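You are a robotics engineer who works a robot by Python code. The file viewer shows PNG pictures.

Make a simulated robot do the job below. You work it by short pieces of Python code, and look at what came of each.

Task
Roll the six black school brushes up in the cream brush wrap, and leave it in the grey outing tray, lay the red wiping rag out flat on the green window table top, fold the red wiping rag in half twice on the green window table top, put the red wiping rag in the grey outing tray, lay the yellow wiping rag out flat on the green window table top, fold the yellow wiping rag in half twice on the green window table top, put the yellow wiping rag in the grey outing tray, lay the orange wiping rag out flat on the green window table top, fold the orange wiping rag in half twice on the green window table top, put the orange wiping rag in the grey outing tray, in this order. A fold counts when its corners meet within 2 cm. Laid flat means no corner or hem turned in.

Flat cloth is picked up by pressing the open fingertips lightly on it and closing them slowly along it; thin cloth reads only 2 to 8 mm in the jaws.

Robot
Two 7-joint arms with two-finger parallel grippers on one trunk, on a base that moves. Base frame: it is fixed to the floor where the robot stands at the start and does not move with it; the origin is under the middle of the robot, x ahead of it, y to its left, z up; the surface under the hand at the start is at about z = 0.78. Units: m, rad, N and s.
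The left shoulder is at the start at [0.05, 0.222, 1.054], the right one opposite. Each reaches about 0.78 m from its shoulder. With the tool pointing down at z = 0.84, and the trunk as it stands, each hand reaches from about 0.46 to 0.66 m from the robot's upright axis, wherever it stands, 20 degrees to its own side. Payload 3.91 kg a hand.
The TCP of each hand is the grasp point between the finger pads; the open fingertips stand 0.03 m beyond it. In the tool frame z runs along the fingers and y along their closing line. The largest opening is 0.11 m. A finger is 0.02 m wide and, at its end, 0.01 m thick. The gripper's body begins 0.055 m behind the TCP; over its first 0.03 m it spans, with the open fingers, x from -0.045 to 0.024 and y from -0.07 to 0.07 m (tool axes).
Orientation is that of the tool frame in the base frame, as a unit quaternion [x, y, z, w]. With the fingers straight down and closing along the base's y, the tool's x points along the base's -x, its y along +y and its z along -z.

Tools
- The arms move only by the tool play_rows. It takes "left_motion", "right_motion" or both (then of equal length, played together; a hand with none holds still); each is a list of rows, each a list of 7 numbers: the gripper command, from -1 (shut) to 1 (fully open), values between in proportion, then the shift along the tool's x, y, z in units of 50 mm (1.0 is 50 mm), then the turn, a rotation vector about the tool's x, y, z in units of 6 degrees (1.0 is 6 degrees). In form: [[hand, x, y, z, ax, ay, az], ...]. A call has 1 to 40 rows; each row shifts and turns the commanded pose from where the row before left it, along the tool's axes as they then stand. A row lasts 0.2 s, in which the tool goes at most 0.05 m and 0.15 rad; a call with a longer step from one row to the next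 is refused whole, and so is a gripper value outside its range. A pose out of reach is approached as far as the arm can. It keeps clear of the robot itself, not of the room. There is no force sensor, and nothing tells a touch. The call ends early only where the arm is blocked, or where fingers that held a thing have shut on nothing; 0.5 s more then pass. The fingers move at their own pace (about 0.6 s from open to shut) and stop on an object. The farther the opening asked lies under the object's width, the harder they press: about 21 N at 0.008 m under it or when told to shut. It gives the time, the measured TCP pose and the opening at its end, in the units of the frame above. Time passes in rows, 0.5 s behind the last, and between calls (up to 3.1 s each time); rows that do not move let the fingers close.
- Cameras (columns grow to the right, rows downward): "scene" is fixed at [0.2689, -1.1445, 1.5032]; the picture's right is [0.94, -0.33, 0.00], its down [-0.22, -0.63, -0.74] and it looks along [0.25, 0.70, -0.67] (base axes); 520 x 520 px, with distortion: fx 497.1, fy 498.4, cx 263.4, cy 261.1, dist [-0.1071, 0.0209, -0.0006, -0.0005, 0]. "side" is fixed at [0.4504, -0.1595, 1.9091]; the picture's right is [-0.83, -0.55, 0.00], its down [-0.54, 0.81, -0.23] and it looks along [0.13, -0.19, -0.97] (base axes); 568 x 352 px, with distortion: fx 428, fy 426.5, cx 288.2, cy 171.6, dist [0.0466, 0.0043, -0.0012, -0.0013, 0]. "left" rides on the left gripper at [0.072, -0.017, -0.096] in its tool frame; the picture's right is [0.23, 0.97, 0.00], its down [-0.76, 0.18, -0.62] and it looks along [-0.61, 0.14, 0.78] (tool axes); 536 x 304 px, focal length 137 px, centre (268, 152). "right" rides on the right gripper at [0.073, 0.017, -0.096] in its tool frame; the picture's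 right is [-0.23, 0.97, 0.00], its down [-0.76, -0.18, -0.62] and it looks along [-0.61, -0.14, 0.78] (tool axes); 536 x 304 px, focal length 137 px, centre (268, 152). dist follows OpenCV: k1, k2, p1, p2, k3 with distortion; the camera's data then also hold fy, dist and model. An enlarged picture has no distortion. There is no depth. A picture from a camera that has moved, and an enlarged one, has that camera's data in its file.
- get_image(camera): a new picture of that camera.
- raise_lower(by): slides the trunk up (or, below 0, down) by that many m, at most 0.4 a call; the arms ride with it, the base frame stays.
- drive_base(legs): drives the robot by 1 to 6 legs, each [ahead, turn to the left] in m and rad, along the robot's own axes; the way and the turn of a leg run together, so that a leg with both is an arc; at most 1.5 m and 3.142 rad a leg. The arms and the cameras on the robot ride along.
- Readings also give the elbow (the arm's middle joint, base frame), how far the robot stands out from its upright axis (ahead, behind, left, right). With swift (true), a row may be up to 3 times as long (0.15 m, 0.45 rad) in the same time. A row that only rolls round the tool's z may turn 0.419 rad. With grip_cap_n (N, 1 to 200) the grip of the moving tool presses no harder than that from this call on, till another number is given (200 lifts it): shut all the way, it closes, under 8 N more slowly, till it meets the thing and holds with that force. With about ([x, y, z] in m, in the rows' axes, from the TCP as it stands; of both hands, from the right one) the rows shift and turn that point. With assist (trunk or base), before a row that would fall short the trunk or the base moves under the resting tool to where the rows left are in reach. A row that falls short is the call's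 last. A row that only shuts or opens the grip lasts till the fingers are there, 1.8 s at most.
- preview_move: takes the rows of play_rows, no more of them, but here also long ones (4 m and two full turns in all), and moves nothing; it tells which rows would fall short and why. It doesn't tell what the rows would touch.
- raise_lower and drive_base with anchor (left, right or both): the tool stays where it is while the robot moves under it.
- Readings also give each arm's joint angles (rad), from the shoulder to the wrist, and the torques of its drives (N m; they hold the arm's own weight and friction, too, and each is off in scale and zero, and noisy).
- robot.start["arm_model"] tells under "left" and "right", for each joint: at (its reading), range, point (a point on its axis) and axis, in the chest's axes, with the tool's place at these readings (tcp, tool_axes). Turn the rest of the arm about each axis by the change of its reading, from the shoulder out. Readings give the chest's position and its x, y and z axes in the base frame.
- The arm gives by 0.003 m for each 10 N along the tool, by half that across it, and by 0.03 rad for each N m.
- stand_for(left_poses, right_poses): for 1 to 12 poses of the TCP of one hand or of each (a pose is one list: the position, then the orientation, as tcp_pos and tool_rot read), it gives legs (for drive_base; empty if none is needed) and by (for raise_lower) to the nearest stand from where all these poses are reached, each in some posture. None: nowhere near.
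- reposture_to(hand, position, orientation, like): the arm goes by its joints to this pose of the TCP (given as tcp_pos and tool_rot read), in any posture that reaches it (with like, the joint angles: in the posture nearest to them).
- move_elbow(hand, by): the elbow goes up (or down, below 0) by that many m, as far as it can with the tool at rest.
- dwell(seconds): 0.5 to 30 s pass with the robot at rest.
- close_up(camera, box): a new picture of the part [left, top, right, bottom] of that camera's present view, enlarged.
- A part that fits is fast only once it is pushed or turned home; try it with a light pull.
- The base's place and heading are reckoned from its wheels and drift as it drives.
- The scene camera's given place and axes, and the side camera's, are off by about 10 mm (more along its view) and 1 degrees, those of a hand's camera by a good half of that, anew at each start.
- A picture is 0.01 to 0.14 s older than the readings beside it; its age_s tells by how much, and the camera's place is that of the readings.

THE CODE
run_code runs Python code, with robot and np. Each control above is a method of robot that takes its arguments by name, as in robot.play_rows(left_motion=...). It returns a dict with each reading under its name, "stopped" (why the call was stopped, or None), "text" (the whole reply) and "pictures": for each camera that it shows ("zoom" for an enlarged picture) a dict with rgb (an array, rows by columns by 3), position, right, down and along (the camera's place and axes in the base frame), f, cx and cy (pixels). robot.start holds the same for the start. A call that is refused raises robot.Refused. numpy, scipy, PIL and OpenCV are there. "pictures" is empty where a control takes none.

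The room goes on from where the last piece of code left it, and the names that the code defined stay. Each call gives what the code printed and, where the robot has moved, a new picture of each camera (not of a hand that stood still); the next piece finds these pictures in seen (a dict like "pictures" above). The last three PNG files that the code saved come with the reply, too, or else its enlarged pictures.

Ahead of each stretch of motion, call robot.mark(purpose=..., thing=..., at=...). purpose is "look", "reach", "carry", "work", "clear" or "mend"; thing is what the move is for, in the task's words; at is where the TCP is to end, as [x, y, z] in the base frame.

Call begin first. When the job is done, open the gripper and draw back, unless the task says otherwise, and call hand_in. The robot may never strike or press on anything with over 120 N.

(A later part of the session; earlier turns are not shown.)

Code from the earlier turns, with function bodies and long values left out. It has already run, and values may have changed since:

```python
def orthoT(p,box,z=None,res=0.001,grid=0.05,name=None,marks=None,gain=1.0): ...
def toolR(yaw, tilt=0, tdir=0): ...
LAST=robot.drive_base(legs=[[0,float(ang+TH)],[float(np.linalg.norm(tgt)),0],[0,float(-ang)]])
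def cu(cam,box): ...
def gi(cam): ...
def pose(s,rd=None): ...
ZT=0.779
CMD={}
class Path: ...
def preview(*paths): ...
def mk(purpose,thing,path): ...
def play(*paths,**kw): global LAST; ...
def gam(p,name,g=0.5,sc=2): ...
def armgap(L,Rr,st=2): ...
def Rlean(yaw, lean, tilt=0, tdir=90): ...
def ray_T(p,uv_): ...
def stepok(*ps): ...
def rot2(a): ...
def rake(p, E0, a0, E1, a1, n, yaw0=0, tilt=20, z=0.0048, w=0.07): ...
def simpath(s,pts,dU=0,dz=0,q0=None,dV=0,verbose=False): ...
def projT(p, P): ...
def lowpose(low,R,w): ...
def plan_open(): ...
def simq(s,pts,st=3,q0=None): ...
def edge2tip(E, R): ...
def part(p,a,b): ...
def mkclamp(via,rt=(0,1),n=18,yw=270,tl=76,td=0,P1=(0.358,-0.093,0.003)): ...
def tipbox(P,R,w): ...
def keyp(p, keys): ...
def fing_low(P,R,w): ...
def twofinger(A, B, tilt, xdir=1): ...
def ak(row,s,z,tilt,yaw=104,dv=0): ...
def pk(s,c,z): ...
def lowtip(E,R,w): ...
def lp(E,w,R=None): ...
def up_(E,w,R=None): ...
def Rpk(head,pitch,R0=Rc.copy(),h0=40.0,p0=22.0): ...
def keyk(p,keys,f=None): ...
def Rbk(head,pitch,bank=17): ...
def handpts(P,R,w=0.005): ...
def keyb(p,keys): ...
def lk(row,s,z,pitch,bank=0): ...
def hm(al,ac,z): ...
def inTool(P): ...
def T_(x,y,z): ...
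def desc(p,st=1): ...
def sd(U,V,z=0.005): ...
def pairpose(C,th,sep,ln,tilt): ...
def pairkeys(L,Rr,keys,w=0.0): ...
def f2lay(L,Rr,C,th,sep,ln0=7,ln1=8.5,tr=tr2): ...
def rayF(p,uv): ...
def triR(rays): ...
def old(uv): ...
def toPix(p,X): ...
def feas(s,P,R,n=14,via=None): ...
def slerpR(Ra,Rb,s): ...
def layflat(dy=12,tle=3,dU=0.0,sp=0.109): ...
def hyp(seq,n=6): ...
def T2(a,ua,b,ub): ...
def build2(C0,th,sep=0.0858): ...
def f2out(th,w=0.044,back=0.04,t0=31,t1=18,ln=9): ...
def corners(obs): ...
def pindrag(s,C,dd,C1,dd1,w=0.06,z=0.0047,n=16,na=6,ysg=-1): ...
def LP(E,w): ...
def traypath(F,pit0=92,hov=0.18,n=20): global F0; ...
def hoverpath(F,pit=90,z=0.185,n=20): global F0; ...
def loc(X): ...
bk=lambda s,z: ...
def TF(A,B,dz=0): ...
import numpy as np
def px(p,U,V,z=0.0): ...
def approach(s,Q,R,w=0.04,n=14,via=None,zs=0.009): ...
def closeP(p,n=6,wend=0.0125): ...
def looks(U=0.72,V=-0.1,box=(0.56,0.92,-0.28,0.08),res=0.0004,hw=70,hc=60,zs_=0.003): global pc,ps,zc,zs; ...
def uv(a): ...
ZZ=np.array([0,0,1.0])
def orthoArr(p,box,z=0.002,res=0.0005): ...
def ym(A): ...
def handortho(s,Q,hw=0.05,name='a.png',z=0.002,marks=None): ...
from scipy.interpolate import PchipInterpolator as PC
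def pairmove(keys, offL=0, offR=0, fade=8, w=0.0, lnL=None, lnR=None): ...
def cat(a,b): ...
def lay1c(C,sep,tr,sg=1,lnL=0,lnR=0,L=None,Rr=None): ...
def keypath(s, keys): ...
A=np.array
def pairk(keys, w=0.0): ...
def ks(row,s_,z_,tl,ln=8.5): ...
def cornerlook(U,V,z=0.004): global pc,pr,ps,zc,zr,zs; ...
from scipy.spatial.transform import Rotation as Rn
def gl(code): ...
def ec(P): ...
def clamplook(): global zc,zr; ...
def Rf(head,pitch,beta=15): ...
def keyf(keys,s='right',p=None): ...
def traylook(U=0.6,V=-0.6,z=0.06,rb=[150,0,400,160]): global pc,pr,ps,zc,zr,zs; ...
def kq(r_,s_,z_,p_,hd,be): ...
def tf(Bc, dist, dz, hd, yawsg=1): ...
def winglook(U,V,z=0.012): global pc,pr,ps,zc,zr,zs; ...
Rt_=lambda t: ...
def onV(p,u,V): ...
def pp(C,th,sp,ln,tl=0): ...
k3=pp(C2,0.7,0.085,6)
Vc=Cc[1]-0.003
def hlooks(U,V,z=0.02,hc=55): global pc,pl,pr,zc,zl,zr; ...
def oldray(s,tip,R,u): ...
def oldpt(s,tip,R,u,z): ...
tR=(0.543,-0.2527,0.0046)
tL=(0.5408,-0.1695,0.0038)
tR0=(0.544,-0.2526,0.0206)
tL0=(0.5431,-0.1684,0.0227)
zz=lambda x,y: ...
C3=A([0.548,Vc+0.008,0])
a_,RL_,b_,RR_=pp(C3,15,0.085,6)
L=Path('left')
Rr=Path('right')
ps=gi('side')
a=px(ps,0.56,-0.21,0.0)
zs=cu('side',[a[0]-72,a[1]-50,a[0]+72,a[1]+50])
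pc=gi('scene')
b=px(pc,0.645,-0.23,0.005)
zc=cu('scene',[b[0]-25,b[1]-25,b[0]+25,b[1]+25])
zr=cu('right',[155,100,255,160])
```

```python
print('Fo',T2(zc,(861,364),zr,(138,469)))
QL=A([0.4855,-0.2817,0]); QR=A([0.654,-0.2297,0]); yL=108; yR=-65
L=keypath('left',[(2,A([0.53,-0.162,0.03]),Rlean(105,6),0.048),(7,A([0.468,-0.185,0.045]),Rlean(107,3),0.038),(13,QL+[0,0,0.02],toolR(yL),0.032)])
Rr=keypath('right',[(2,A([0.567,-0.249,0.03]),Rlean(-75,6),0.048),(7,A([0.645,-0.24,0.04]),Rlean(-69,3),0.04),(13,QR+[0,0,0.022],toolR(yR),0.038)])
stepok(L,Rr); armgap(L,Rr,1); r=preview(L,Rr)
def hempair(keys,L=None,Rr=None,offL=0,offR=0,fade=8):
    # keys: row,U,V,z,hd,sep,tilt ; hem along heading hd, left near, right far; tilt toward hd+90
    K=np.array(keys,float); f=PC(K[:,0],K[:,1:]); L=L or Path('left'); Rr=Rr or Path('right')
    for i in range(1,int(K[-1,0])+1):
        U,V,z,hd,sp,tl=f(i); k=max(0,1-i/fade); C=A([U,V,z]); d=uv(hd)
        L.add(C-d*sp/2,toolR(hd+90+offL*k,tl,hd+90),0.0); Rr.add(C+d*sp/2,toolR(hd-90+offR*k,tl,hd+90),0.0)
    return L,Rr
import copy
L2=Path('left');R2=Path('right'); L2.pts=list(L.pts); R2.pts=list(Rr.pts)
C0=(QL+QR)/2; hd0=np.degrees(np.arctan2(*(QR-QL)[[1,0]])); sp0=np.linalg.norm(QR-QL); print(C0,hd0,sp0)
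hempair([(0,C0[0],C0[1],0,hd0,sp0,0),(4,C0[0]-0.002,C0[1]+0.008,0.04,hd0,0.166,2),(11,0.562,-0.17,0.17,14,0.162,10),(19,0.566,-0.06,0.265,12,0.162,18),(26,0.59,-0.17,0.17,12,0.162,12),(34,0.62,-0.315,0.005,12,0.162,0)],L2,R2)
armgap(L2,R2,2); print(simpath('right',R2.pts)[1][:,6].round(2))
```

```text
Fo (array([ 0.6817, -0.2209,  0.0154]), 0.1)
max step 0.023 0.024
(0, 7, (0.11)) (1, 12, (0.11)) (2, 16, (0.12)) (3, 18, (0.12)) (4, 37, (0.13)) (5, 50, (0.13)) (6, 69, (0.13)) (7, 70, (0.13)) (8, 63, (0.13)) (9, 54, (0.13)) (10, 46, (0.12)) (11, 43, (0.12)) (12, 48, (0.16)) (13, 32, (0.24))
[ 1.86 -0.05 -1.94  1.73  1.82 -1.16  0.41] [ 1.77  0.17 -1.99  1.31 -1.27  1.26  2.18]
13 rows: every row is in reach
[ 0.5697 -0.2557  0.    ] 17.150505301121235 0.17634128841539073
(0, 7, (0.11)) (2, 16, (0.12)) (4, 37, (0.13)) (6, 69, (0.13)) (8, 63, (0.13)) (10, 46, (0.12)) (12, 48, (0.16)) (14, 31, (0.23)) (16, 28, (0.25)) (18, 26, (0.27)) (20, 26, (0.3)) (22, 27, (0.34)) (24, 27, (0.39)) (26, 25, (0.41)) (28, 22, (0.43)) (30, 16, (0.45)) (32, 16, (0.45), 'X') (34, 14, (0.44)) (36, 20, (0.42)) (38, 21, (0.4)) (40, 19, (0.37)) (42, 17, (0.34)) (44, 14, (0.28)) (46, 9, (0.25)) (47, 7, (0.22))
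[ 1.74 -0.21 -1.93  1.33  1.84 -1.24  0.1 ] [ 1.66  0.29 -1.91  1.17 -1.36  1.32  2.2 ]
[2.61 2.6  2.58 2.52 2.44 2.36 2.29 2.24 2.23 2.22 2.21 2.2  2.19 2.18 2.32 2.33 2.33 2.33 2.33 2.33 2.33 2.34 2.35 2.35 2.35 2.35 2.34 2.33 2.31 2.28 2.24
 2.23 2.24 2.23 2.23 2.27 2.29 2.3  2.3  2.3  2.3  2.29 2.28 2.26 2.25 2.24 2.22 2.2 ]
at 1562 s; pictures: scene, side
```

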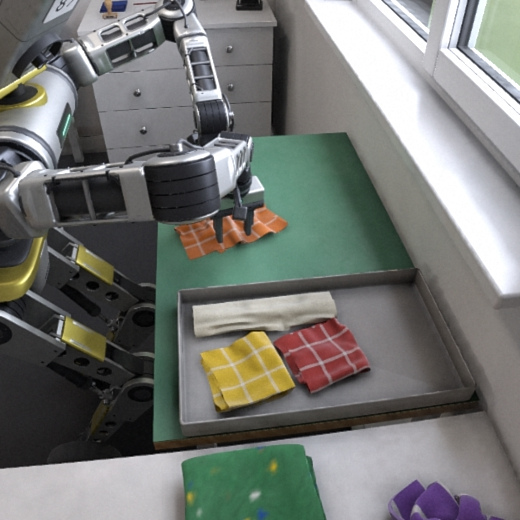

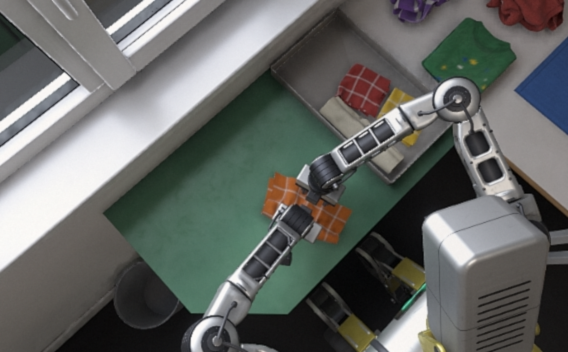

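```python
def Rhem(yaw,hd,tl,ln):
    # lean ln: fingers point toward heading hd ; then tilt toward hd+90
    zz_=-ZZ; R=toolR(yaw,ln,hd); return Rn.from_rotvec(np.cross(zz_,uv(hd+90))*np.radians(tl)).as_matrix()@R
def hempair(keys,L=None,Rr=None,offL=0,offR=0,fade=8):
    K=np.array(keys,float); f=PC(K[:,0],K[:,1:]); L=L or Path('left'); Rr=Rr or Path('right')
    for i in range(1,int(K[-1,0])+1):
        U,V,z,hd,sp,tl,lnL,lnR=f(i); k=max(0,1-i/fade); C=A([U,V,z]); d=uv(hd)
        L.add(C-d*sp/2,Rhem(hd+90+offL*k,hd,tl,lnL),0.0); Rr.add(C+d*sp/2,Rhem(hd-90+offR*k,hd,tl,lnR),0.0)
    return L,Rr
L2=Path('left');R2=Path('right'); L2.pts=list(L.pts); R2.pts=list(Rr.pts)
hempair([(0,C0[0],C0[1],0,hd0,sp0,0,0,0),(4,C0[0]-0.002,C0[1]+0.008,0.04,hd0-2,0.168,2,3,0),(11,0.56,-0.17,0.17,6,0.162,10,9,0),(19,0.555,-0.07,0.26,0,0.162,20,10,0),(26,0.555,-0.17,0.17,0,0.162,12,10,0),(34,0.56,-0.315,0.005,0,0.162,0,6,0)],L2,R2)
armgap(L2,R2,2); print(simpath('right',R2.pts)[1][:,6].round(2)); print(simpath('left',L2.pts)[1][::3].round(2))
```

```text
(0, 7, (0.11)) (2, 16, (0.12)) (4, 37, (0.13)) (6, 69, (0.13)) (8, 63, (0.13)) (10, 46, (0.12)) (12, 48, (0.16)) (14, 34, (0.23)) (16, 37, (0.25)) (18, 42, (0.28)) (20, 46, (0.18)) (22, 47, (0.22)) (24, 48, (0.26)) (26, 49, (0.29)) (28, 50, (0.31)) (30, 50, (0.33)) (32, 50, (0.34)) (34, 50, (0.35)) (36, 50, (0.3)) (38, 50, (0.27)) (40, 50, (0.24)) (42, 49, (0.21)) (44, 47, (0.17)) (46, 44, (0.12)) (47, 43, (0.1))
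[ 1.84 -0.18 -1.95  1.69  1.69 -1.15  0.24] [ 1.82  0.41 -2.09  1.53 -1.31  1.17  2.57]
[2.61 2.6  2.58 2.52 2.44 2.36 2.29 2.24 2.23 2.22 2.21 2.2  2.19 2.18 2.33 2.33 2.34 2.35 2.37 2.39 2.41 2.43 2.46 2.48 2.5  2.52 2.53 2.55 2.56 2.57 2.58
 2.58 2.58 2.58 2.59 2.6  2.61 2.62 2.62 2.62 2.62 2.62 2.62 2.61 2.6  2.6  2.59 2.57]
[[ 1.87  0.4  -2.03  1.94  1.7  -1.05  0.14]
 [ 1.92  0.41 -2.01  2.01  1.73 -1.08  0.19]
 [ 1.97  0.34 -1.98  2.12  1.74 -1.1   0.39]
 [ 1.95  0.22 -1.96  2.05  1.77 -1.12  0.44]
 [ 1.89  0.03 -1.94  1.84  1.8  -1.14  0.44]
 [ 1.87 -0.06 -1.95  1.74  1.8  -1.17  0.41]
 [ 1.95 -0.02 -1.9   1.79  1.85 -1.25  0.37]
 [ 2.09  0.09 -1.82  1.89  1.93 -1.38  0.29]
 [ 2.2   0.22 -1.75  1.97  2.01 -1.52  0.16]
 [ 2.29  0.35 -1.71  2.02  2.08 -1.67  0.03]
 [ 2.36  0.47 -1.69  2.04  2.11 -1.8  -0.11]
 [ 2.37  0.49 -1.69  2.05  2.11 -1.83 -0.13]
 [ 2.31  0.38 -1.71  2.05  2.07 -1.7  -0.03]
 [ 2.21  0.23 -1.74  2.03  1.99 -1.53  0.1 ]
 [ 2.1   0.08 -1.8   1.96  1.88 -1.39  0.19]
 [ 1.96 -0.07 -1.88  1.83  1.76 -1.25  0.24]]
at 1562 s; pictures: none, as the robot has not moved
```

```python
mk('mend','orange wiping rag',Rr); play(L,Rr)
zl=handortho('left',QL,0.05,'l.png',0.002,marks=[QL]); zr=handortho('right',QR,0.05,'r.png',0.004,marks=[QR])
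```

```text
left tip [ 0.4856 -0.2814  0.0195] err mm [ 0.1  0.3 -0.5] rot err [-0.1  0.1  0.2] w 0.0325 q [ 1.86 -0.04 -1.94  1.73  1.81 -1.16  0.42] tq [10.9, 2.25, 5.16, -0.99]
right tip [ 0.6542 -0.2298  0.021 ] err mm [ 0.2 -0.1 -1. ] rot err [-0.2 -0.1  0.2] w 0.0378 q [ 1.76  0.17 -1.98  1.31 -1.28  1.26  2.18] tq [15.1, 1.18, 5.55, -0.92]
at 1565 s; pictures: scene, right, left, side, l.png, r.png
```

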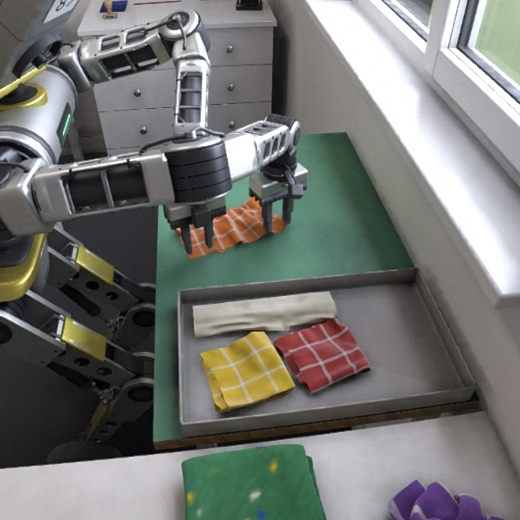

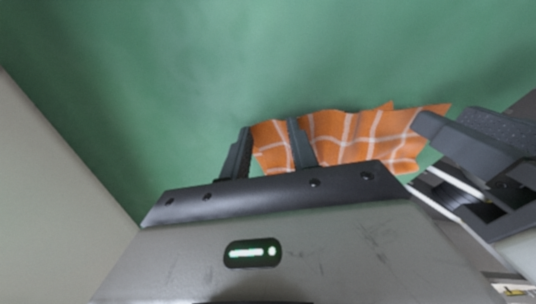

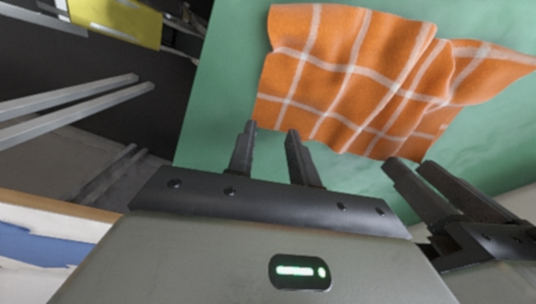

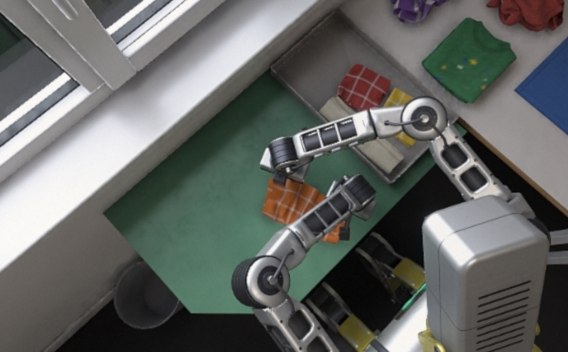

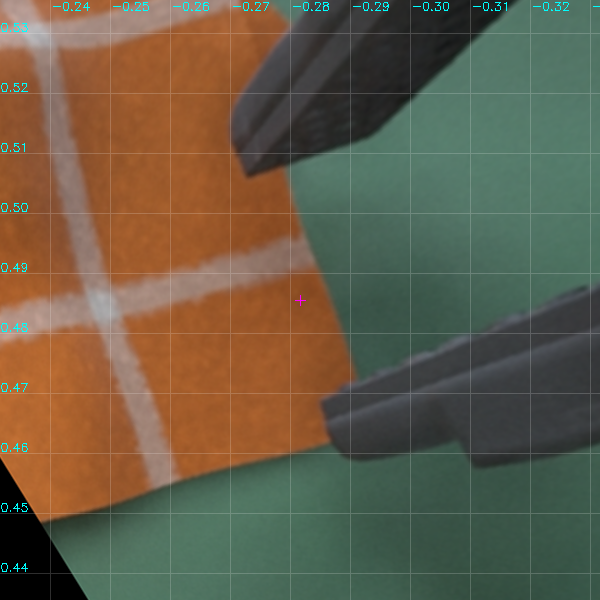

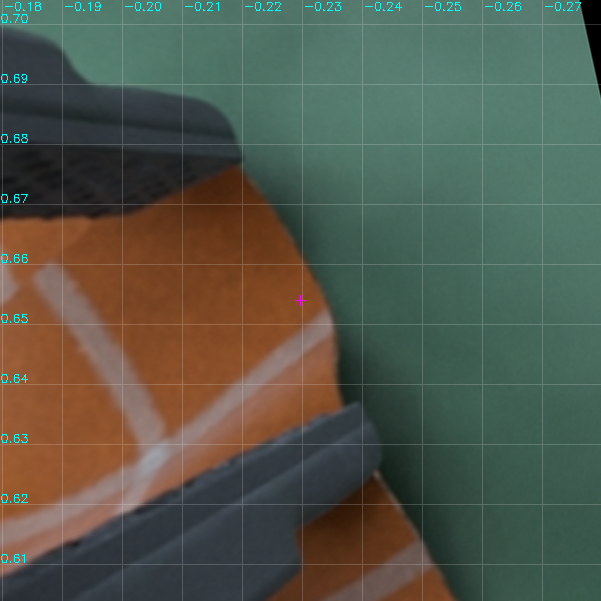

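```python
QL=A([0.4852,-0.2803,0]); QR=A([0.6538,-0.2294,0])
L=Path('left'); Rr=Path('right')
for p,Q,y,w in((L,QL,yL,0.032),(Rr,QR,yR,0.038)):
    p.add(Q+[0,0,0.011],toolR(y),w).add(Q+[0,0,0.0045],toolR(y),w).add(Q,toolR(y),w).add(Q,toolR(y),w); closeP(p)
mk('mend','orange wiping rag',Rr); play(L,Rr)
C0=(QL+QR)/2; hd0=np.degrees(np.arctan2(*(QR-QL)[[1,0]])); sp0=np.linalg.norm(QR-QL)
KK=[(0,C0[0],C0[1],0,hd0,sp0,0,0,0),(4,C0[0]-0.002,C0[1]+0.008,0.04,hd0-2,0.168,2,3,0),(11,0.56,-0.17,0.17,6,0.162,10,9,0),(19,0.555,-0.07,0.26,0,0.162,20,10,0)]
L2,R2=hempair(KK,offL=yL-(hd0+90),offR=yR-(hd0-90)); stepok(L2,R2); r=preview(L2,R2)
if min(LAST['left_grip_width'],LAST['right_grip_width'])>0.0012 and 'short' not in r['text']:
    La,Ra=part(L2,0,8),part(R2,0,8); mk('mend','orange wiping rag',R2); play(La,Ra)
hlooks(0.56,-0.21,0.04,70)
```

```text
left tip [ 0.4879 -0.2803  0.0025] err mm [ 2.7 -0.   2.5] rot err [-0.1 -0.7  0.2] w 0.005 q [ 1.84 -0.06 -1.99  1.73  1.78 -1.11  0.43] tq [7.37, -0.29, 4.2, 0.85]
right tip [ 0.6525 -0.2299  0.003 ] err mm [-1.3 -0.5  3. ] rot err [-0.1  0.4  0.2] w 0.0053 q [ 1.73  0.16 -2.    1.29 -1.29  1.24  2.18] tq [12.44, 0.53, 4.26, -1.88]
max step 0.049 0.025
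19 rows: every row is in reach
left tip [ 0.4844 -0.239   0.0919] err mm [ 0.6 -0.8 -1.3] rot err [-0.1  0.   0.2] w 0.0025 q [ 2.04  0.04 -1.86  1.86  1.9  -1.32  0.32] tq [9.55, 1.99, 4.92, -1.79]
right tip [ 0.6451 -0.2056  0.0923] err mm [-0.   0.2 -0.9] rot err [-0.2  0.1 -0.1] w 0.0022 q [ 1.87  0.18 -1.89  1.32 -1.16  1.34  2.4 ] tq [14.66, 1.44, 5.68, -1.78]
at 1576 s; pictures: scene, right, left, side, l.png, r.png, sc.png
```

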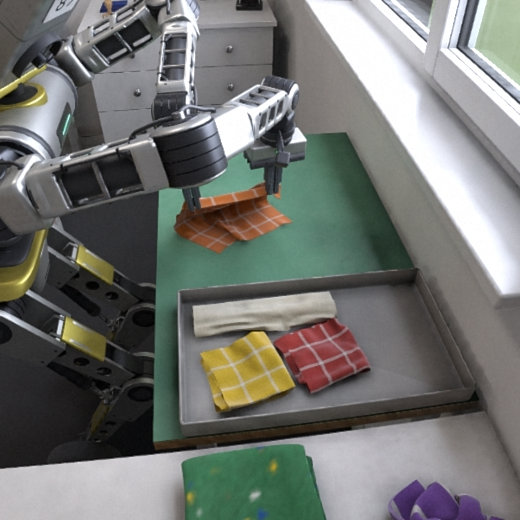

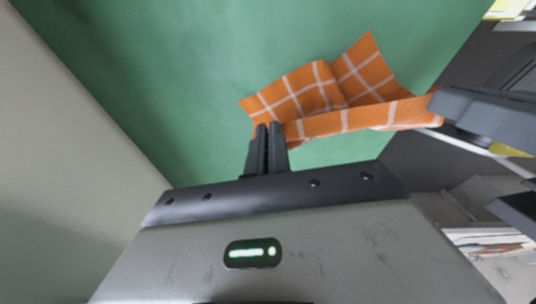

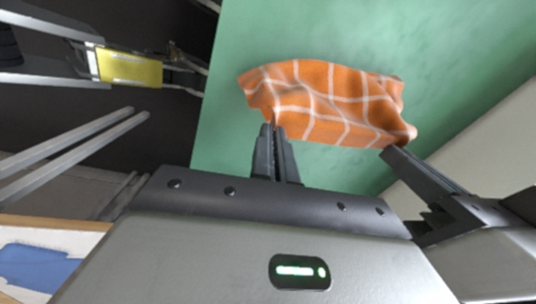

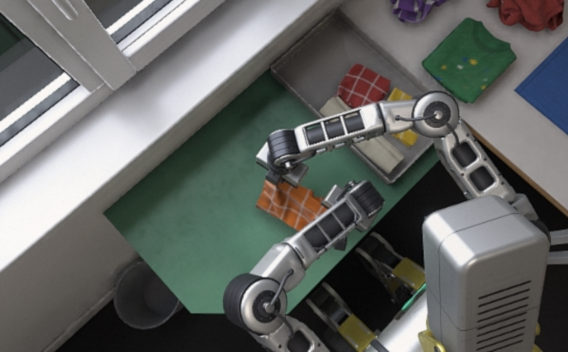

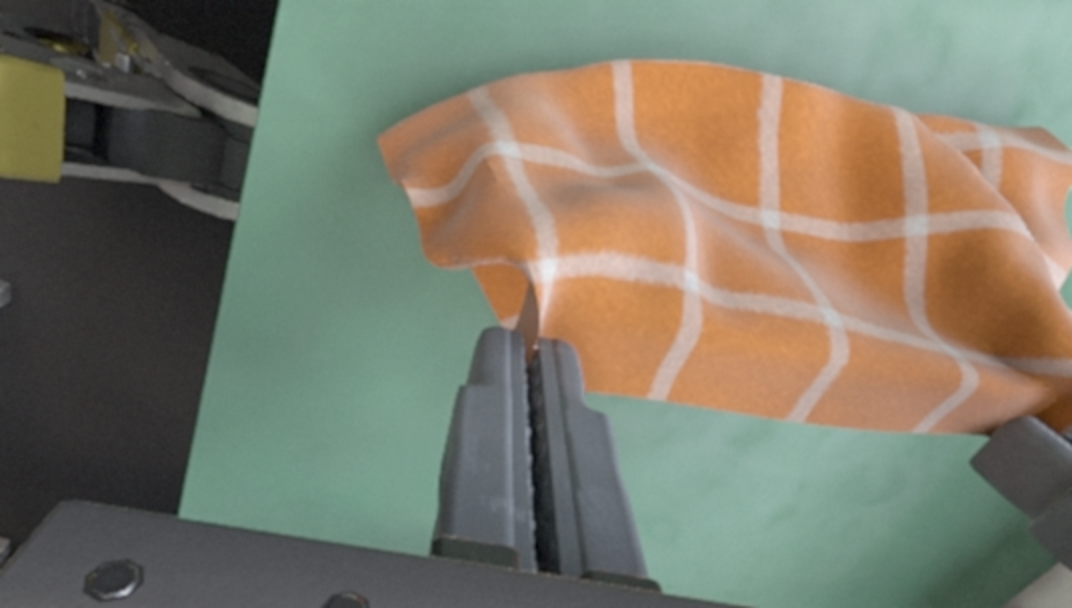

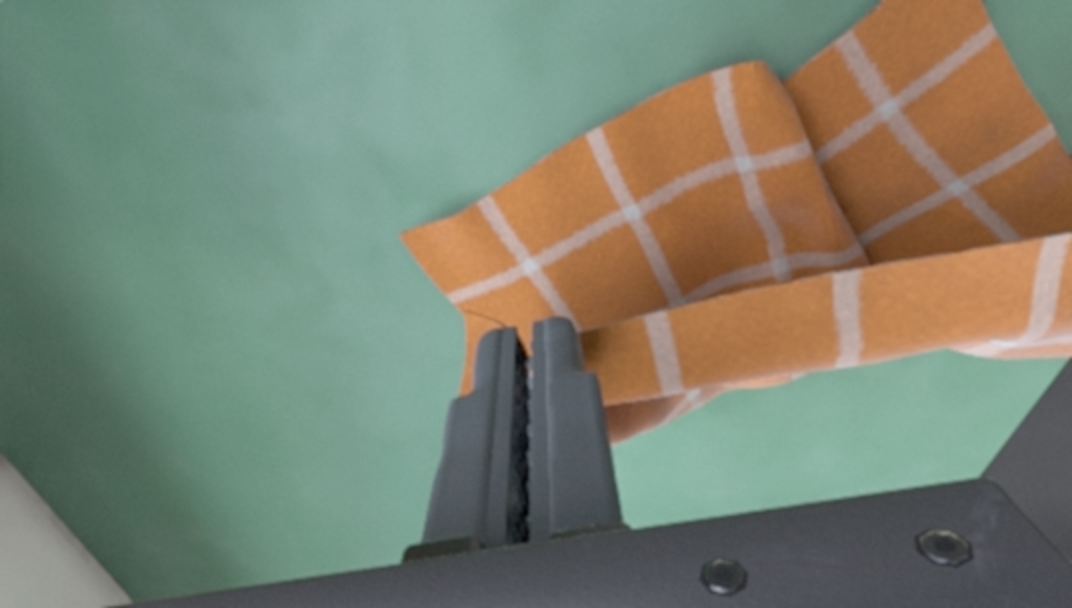

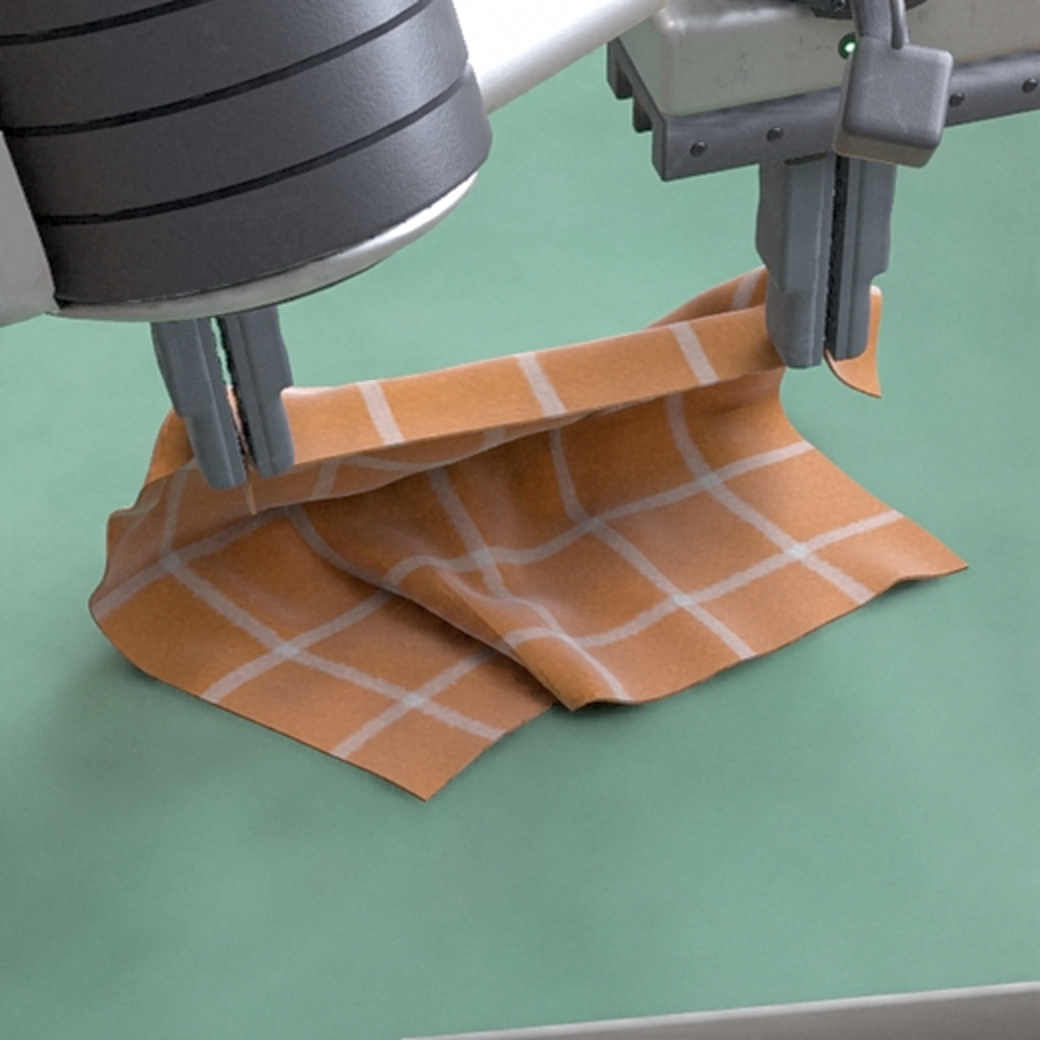

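```python
Lb,Rb=part(L2,7,20),part(R2,7,20); mk('mend','orange wiping rag',R2); play(Lb,Rb)
pc=gi('scene'); b=px(pc,0.555,-0.05,0.14); zc=cu('scene',[b[0]-80,b[1]-80,b[0]+80,b[1]+80]); gam(zc,'sc.png',0.7,2)
pr=gi('right'); zr=cu('right',[200,60,480,220]); gam(zr,'r.png',0.7,2)
```

```text
left tip [ 0.4743 -0.0708  0.2592] err mm [ 0.3 -0.8 -0.8] rot err [-0.1 -0.1  0.1] w 0.0025 q [ 2.44  0.48 -1.76  2.05  2.14 -1.78 -0.17] tq [7.44, -0.13, 3.51, -3.21]
right tip [ 0.6363 -0.0697  0.259 ] err mm [ 0.3  0.3 -1. ] rot err [-0.  -0.1  0.2] w 0.0022 q [ 2.04 -0.11 -1.66  0.87 -0.94  1.46  2.58] tq [13.49, 3.05, 4.54, -2.08]
at 1580 s; pictures: scene, right, left, side, sc.png, r.png
```

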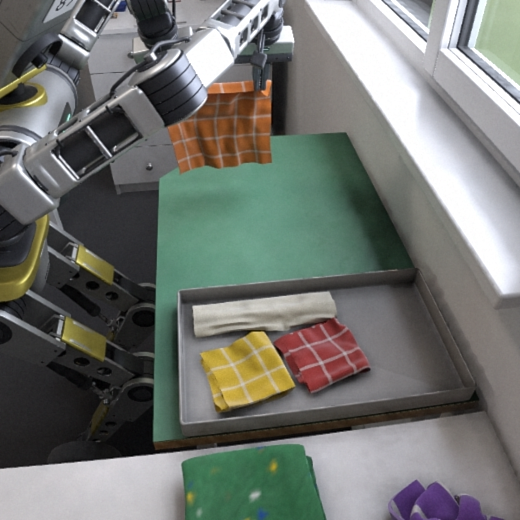

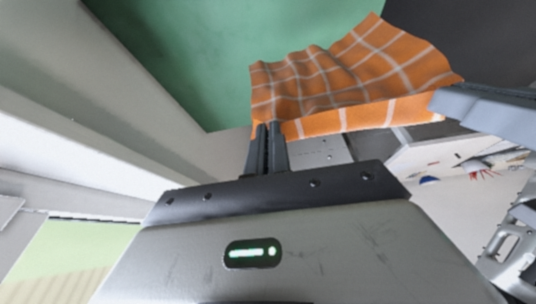

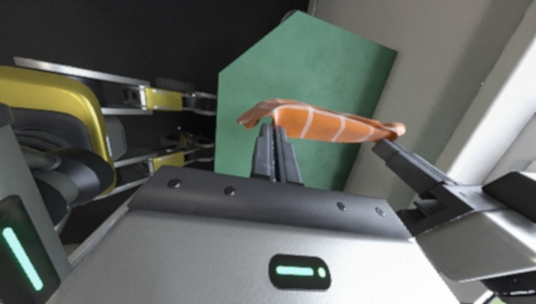

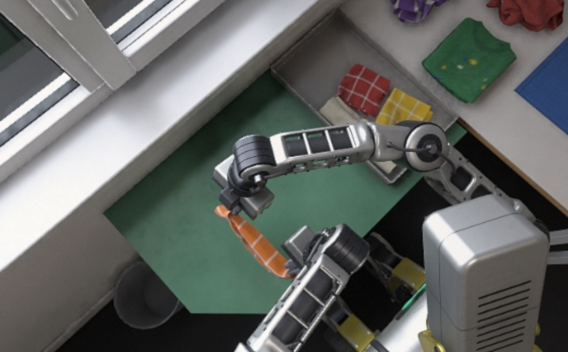

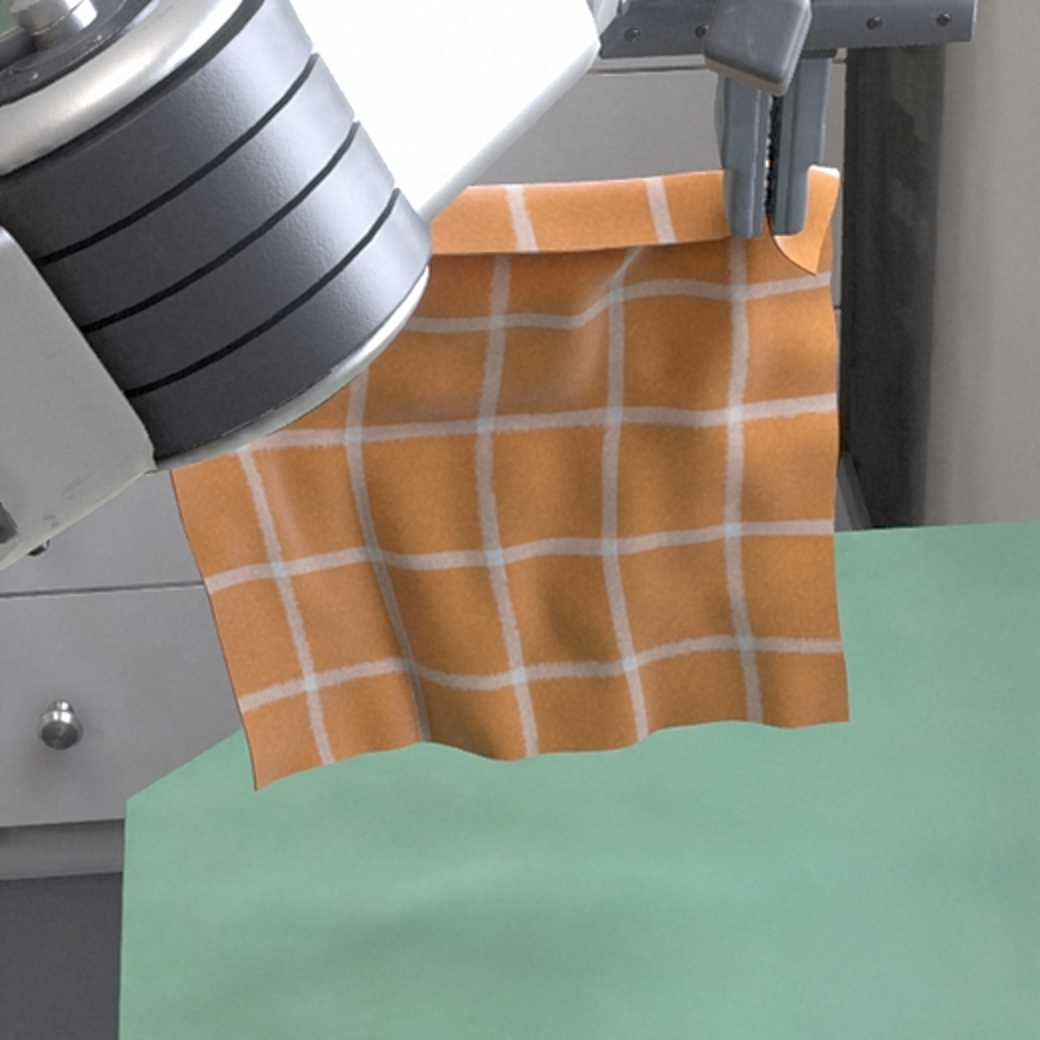

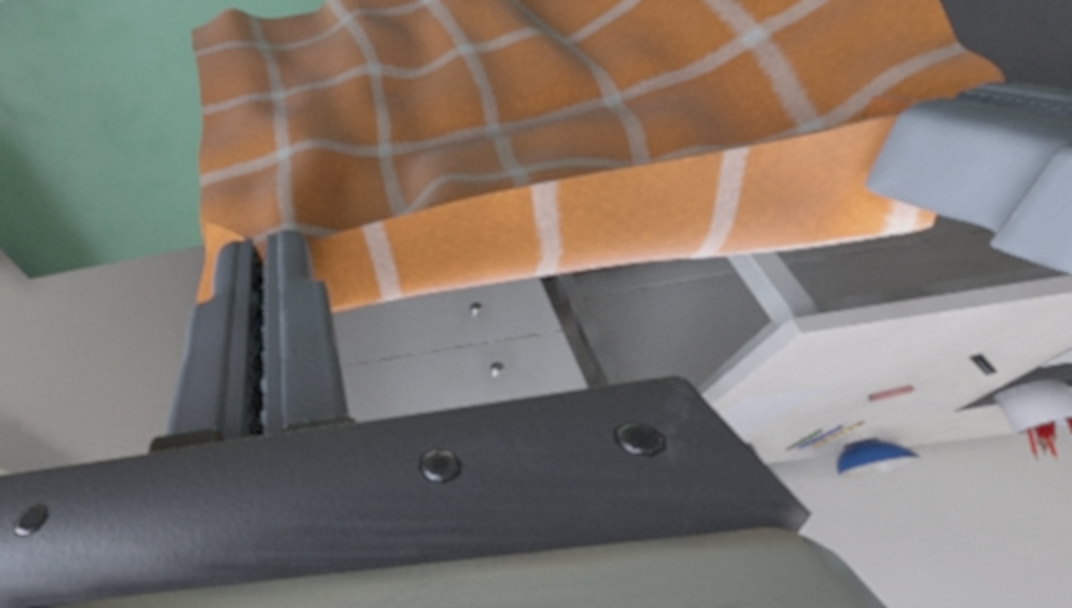

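```python
print(T2(zc,(848,721),zr,(192,32)))
SZ=[(0,0,0.26,20),(3,0.008,0.226,20),(5,0.032,0.206,19),(7,0.07,0.186,17),(10,0.13,0.143,13),(13,0.19,0.088,8),(16,0.24,0.038,3),(18,0.262,0.016,1),(20,0.268,0.008,0)]
KK=[(i,0.555+0.005*s_/0.268,-0.07-s_,z_,0,0.162,t_,10-5*min(1,max(0,(i-10)/10)),0) for i,s_,z_,t_ in SZ]
L,Rr=hempair(KK); stepok(L,Rr); armgap(L,Rr,2); r=preview(L,Rr)
if 'short' not in r['text']:
    mk('work','orange wiping rag',Rr); play(L,Rr)
    pc=gi('scene'); b=px(pc,0.56,-0.24,0.01); zc=cu('scene',[b[0]-80,b[1]-80,b[0]+80,b[1]+80]); gam(zc,'sc.png',0.7,2)
    ps=gi('side'); a=px(ps,0.57,-0.22,0.0); zs=cu('side',[a[0]-100,a[1]-70,a[0]+100,a[1]+70]); orthoT(zs,(0.40,0.72,-0.38,-0.06),z=ZT+0.002,res=0.00035,grid=0.02,name='o1.png',gain=1.2)
```

```text
(array([ 0.6735, -0.0315,  0.0409]), 0.7)
max step 0.032 0.027
(0, 50, (0.36)) (2, 50, (0.33)) (4, 50, (0.3)) (6, 50, (0.28)) (8, 50, (0.26)) (10, 50, (0.23)) (12, 49, (0.19)) (14, 47, (0.16)) (16, 45, (0.13)) (18, 43, (0.11)) (20, 41, (0.1))
[ 1.87 -0.26 -1.97  1.59  1.79 -1.12  0.19] [ 1.81  0.49 -2.07  1.56 -1.34  1.19  2.54]
20 rows: every row is in reach
left tip [ 0.4792 -0.3386  0.0072] err mm [ 0.2 -0.6 -0.8] rot err [ 0.  -0.   0.2] w 0.0025 q [ 1.86 -0.26 -1.96  1.58  1.78 -1.13  0.2 ] tq [9.98, 3.02, 5.22, -1.22]
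right tip [ 0.6424 -0.3379  0.0064] err mm [ 1.4  0.1 -1.6] rot err [-0.1 -0.1  0.1] w 0.0022 q [ 1.82  0.48 -2.09  1.55 -1.33  1.18  2.54] tq [14.04, -0.41, 6.3, -1.16]
at 1587 s; pictures: scene, right, left, side, sc.png, o1.png
```

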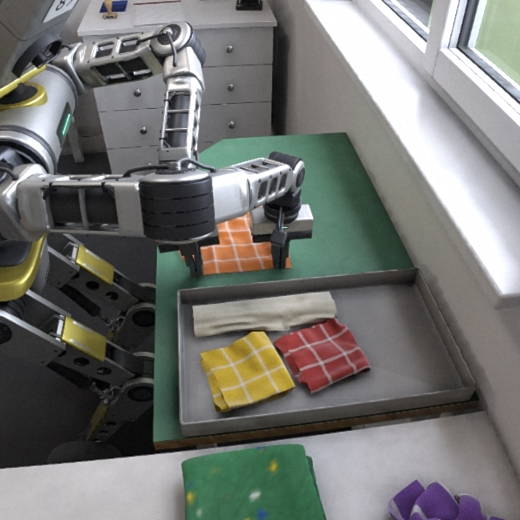

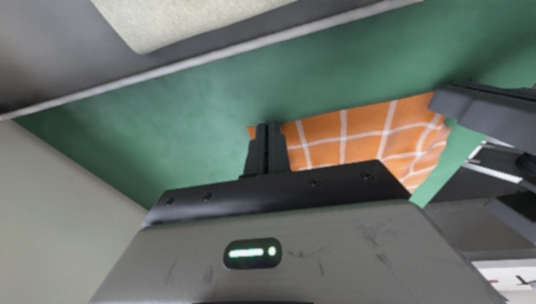

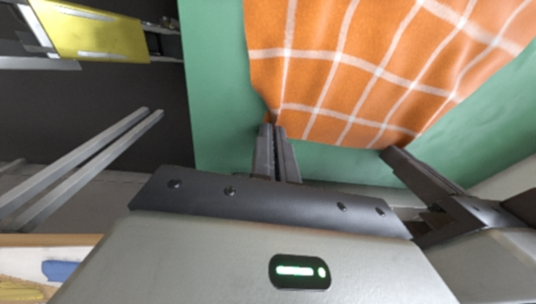

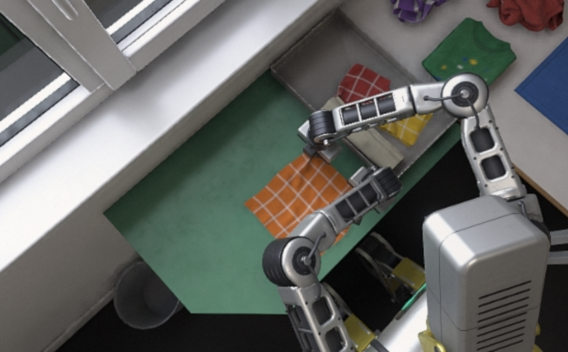

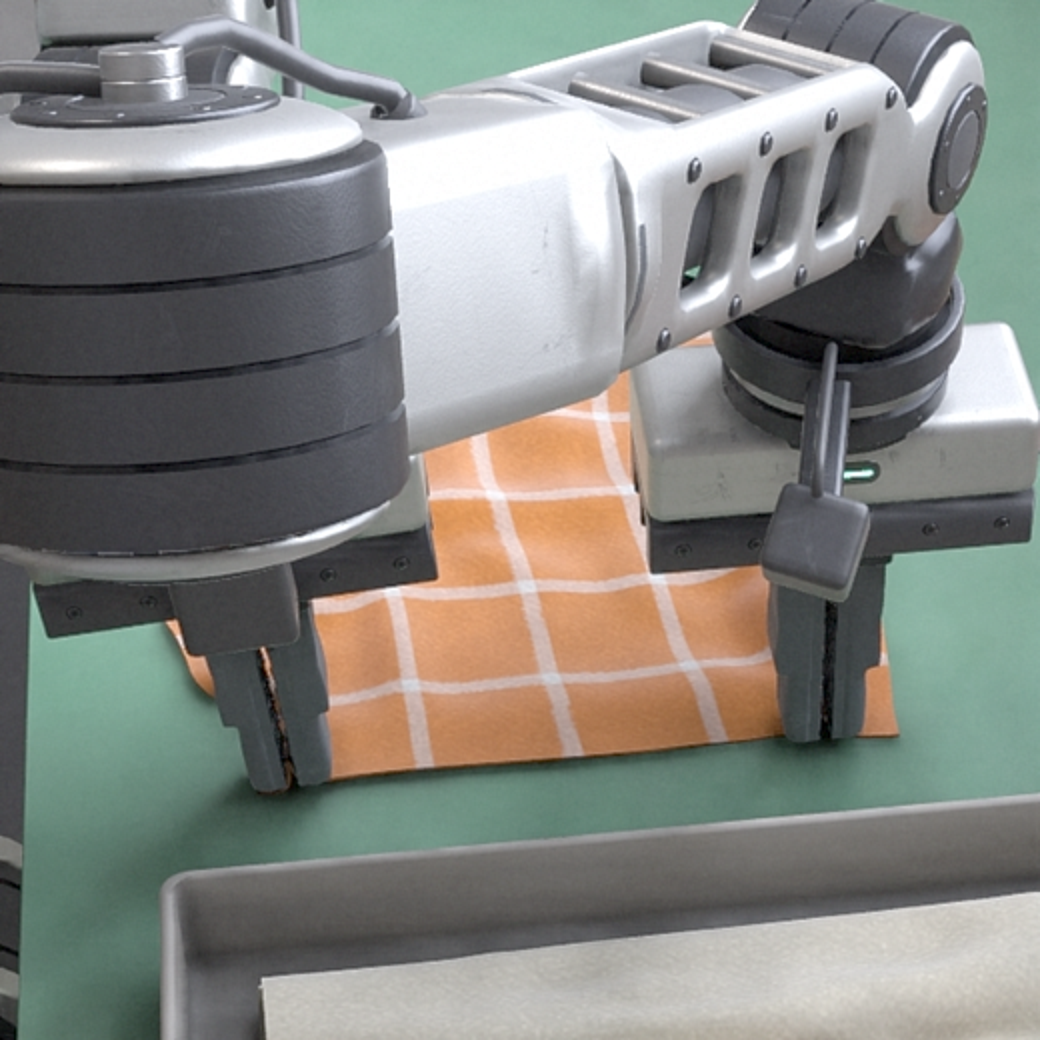

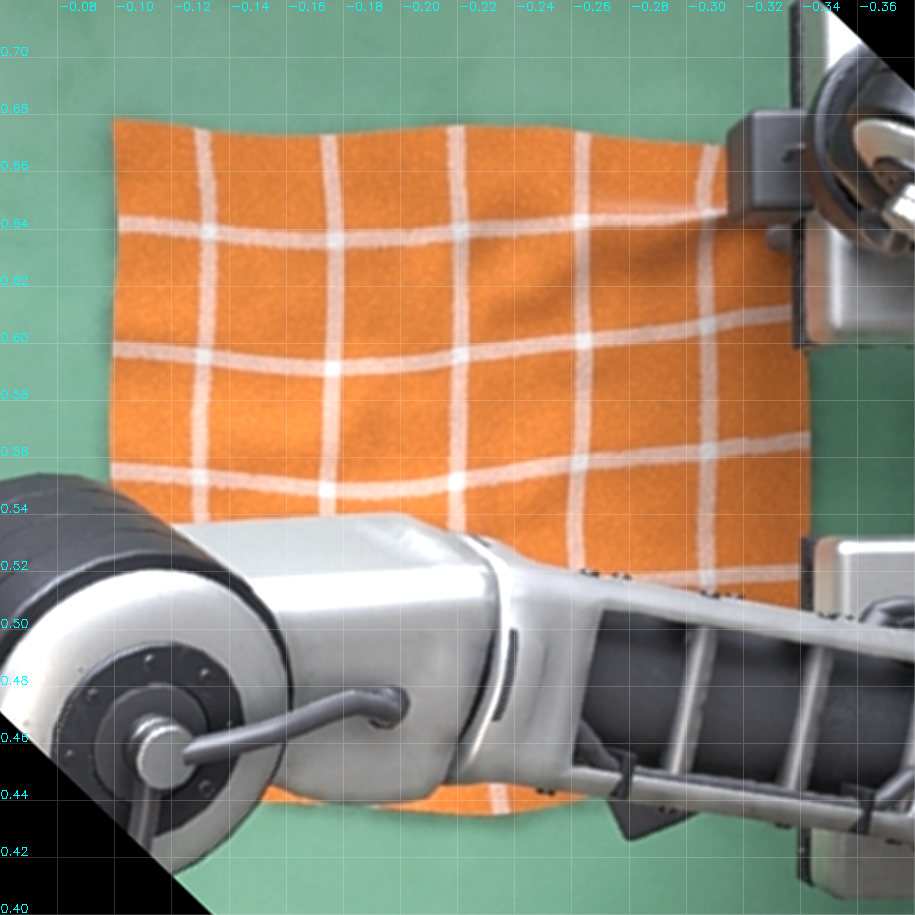

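```python
PL=CMD['left'][0].copy(); PR=CMD['right'][0].copy()
L=Path('left'); Rr=Path('right')
RLa=Rhem(90,0,0,2); RRa=toolR(-90)
L.add(A([PL[0]+0.003,PL[1],0.0045]),Rhem(90,0,0,3.5),0.0).add(A([PL[0]+0.003,PL[1],0.002]),RLa,0.0)
Rr.add(A([PR[0],PR[1],0.0045]),RRa,0.0).add(A([PR[0],PR[1],0.002]),RRa,0.0)
for wl,wr in ((0.013,0.013),(0.021,0.017),(0.029,0.021),(0.038,0.026),(0.038,0.026)):
    L.add(A([PL[0]+0.003-(wl-0.002)/2,PL[1],0.0022]),RLa,wl); Rr.add(A([PR[0]+(wr-0.002)/2,PR[1],0.002]),RRa,wr)
L.to(d=[0,0,0.03],n=3); Rr.to(d=[0,0,0.03],n=3)
armgap(L,Rr,2)
mk('clear','orange wiping rag',Rr); play(L,Rr)
pl=gi('left'); zl=cu('left',[180,0,480,180]); gam(zl,'l.png',0.7,2)
pc=gi('scene'); b=px(pc,0.56,-0.26,0.01); zc=cu('scene',[b[0]-80,b[1]-80,b[0]+80,b[1]+80]); gam(zc,'sc.png',0.7,2)
```

```text
(0, 41, (0.1)) (2, 34, (0.09)) (4, 51, (0.09)) (6, 63, (0.09)) (8, 64, (0.1)) (10, 64, (0.12))
[ 1.89 -0.24 -1.89  1.61  1.85 -1.18  0.17] [ 1.85  0.47 -2.06  1.51 -1.28  1.24  2.5 ]
left tip [ 0.4639 -0.3386  0.0317] err mm [-0.1 -0.6 -0.5] rot err [-0.1  0.2 -0. ] w 0.0375 q [ 1.89 -0.24 -1.9   1.61  1.86 -1.18  0.17] tq [9.65, 3.27, 5.2, -1.36]
right tip [ 0.6542 -0.3379  0.031 ] err mm [ 1.2  0.1 -1. ] rot err [ 0.  -0.2  0.1] w 0.026 q [ 1.84  0.47 -2.06  1.5  -1.29  1.24  2.5 ] tq [14.41, 0.38, 5.9, -0.85]
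at 1590 s; pictures: scene, right, left, side, l.png, sc.png
```

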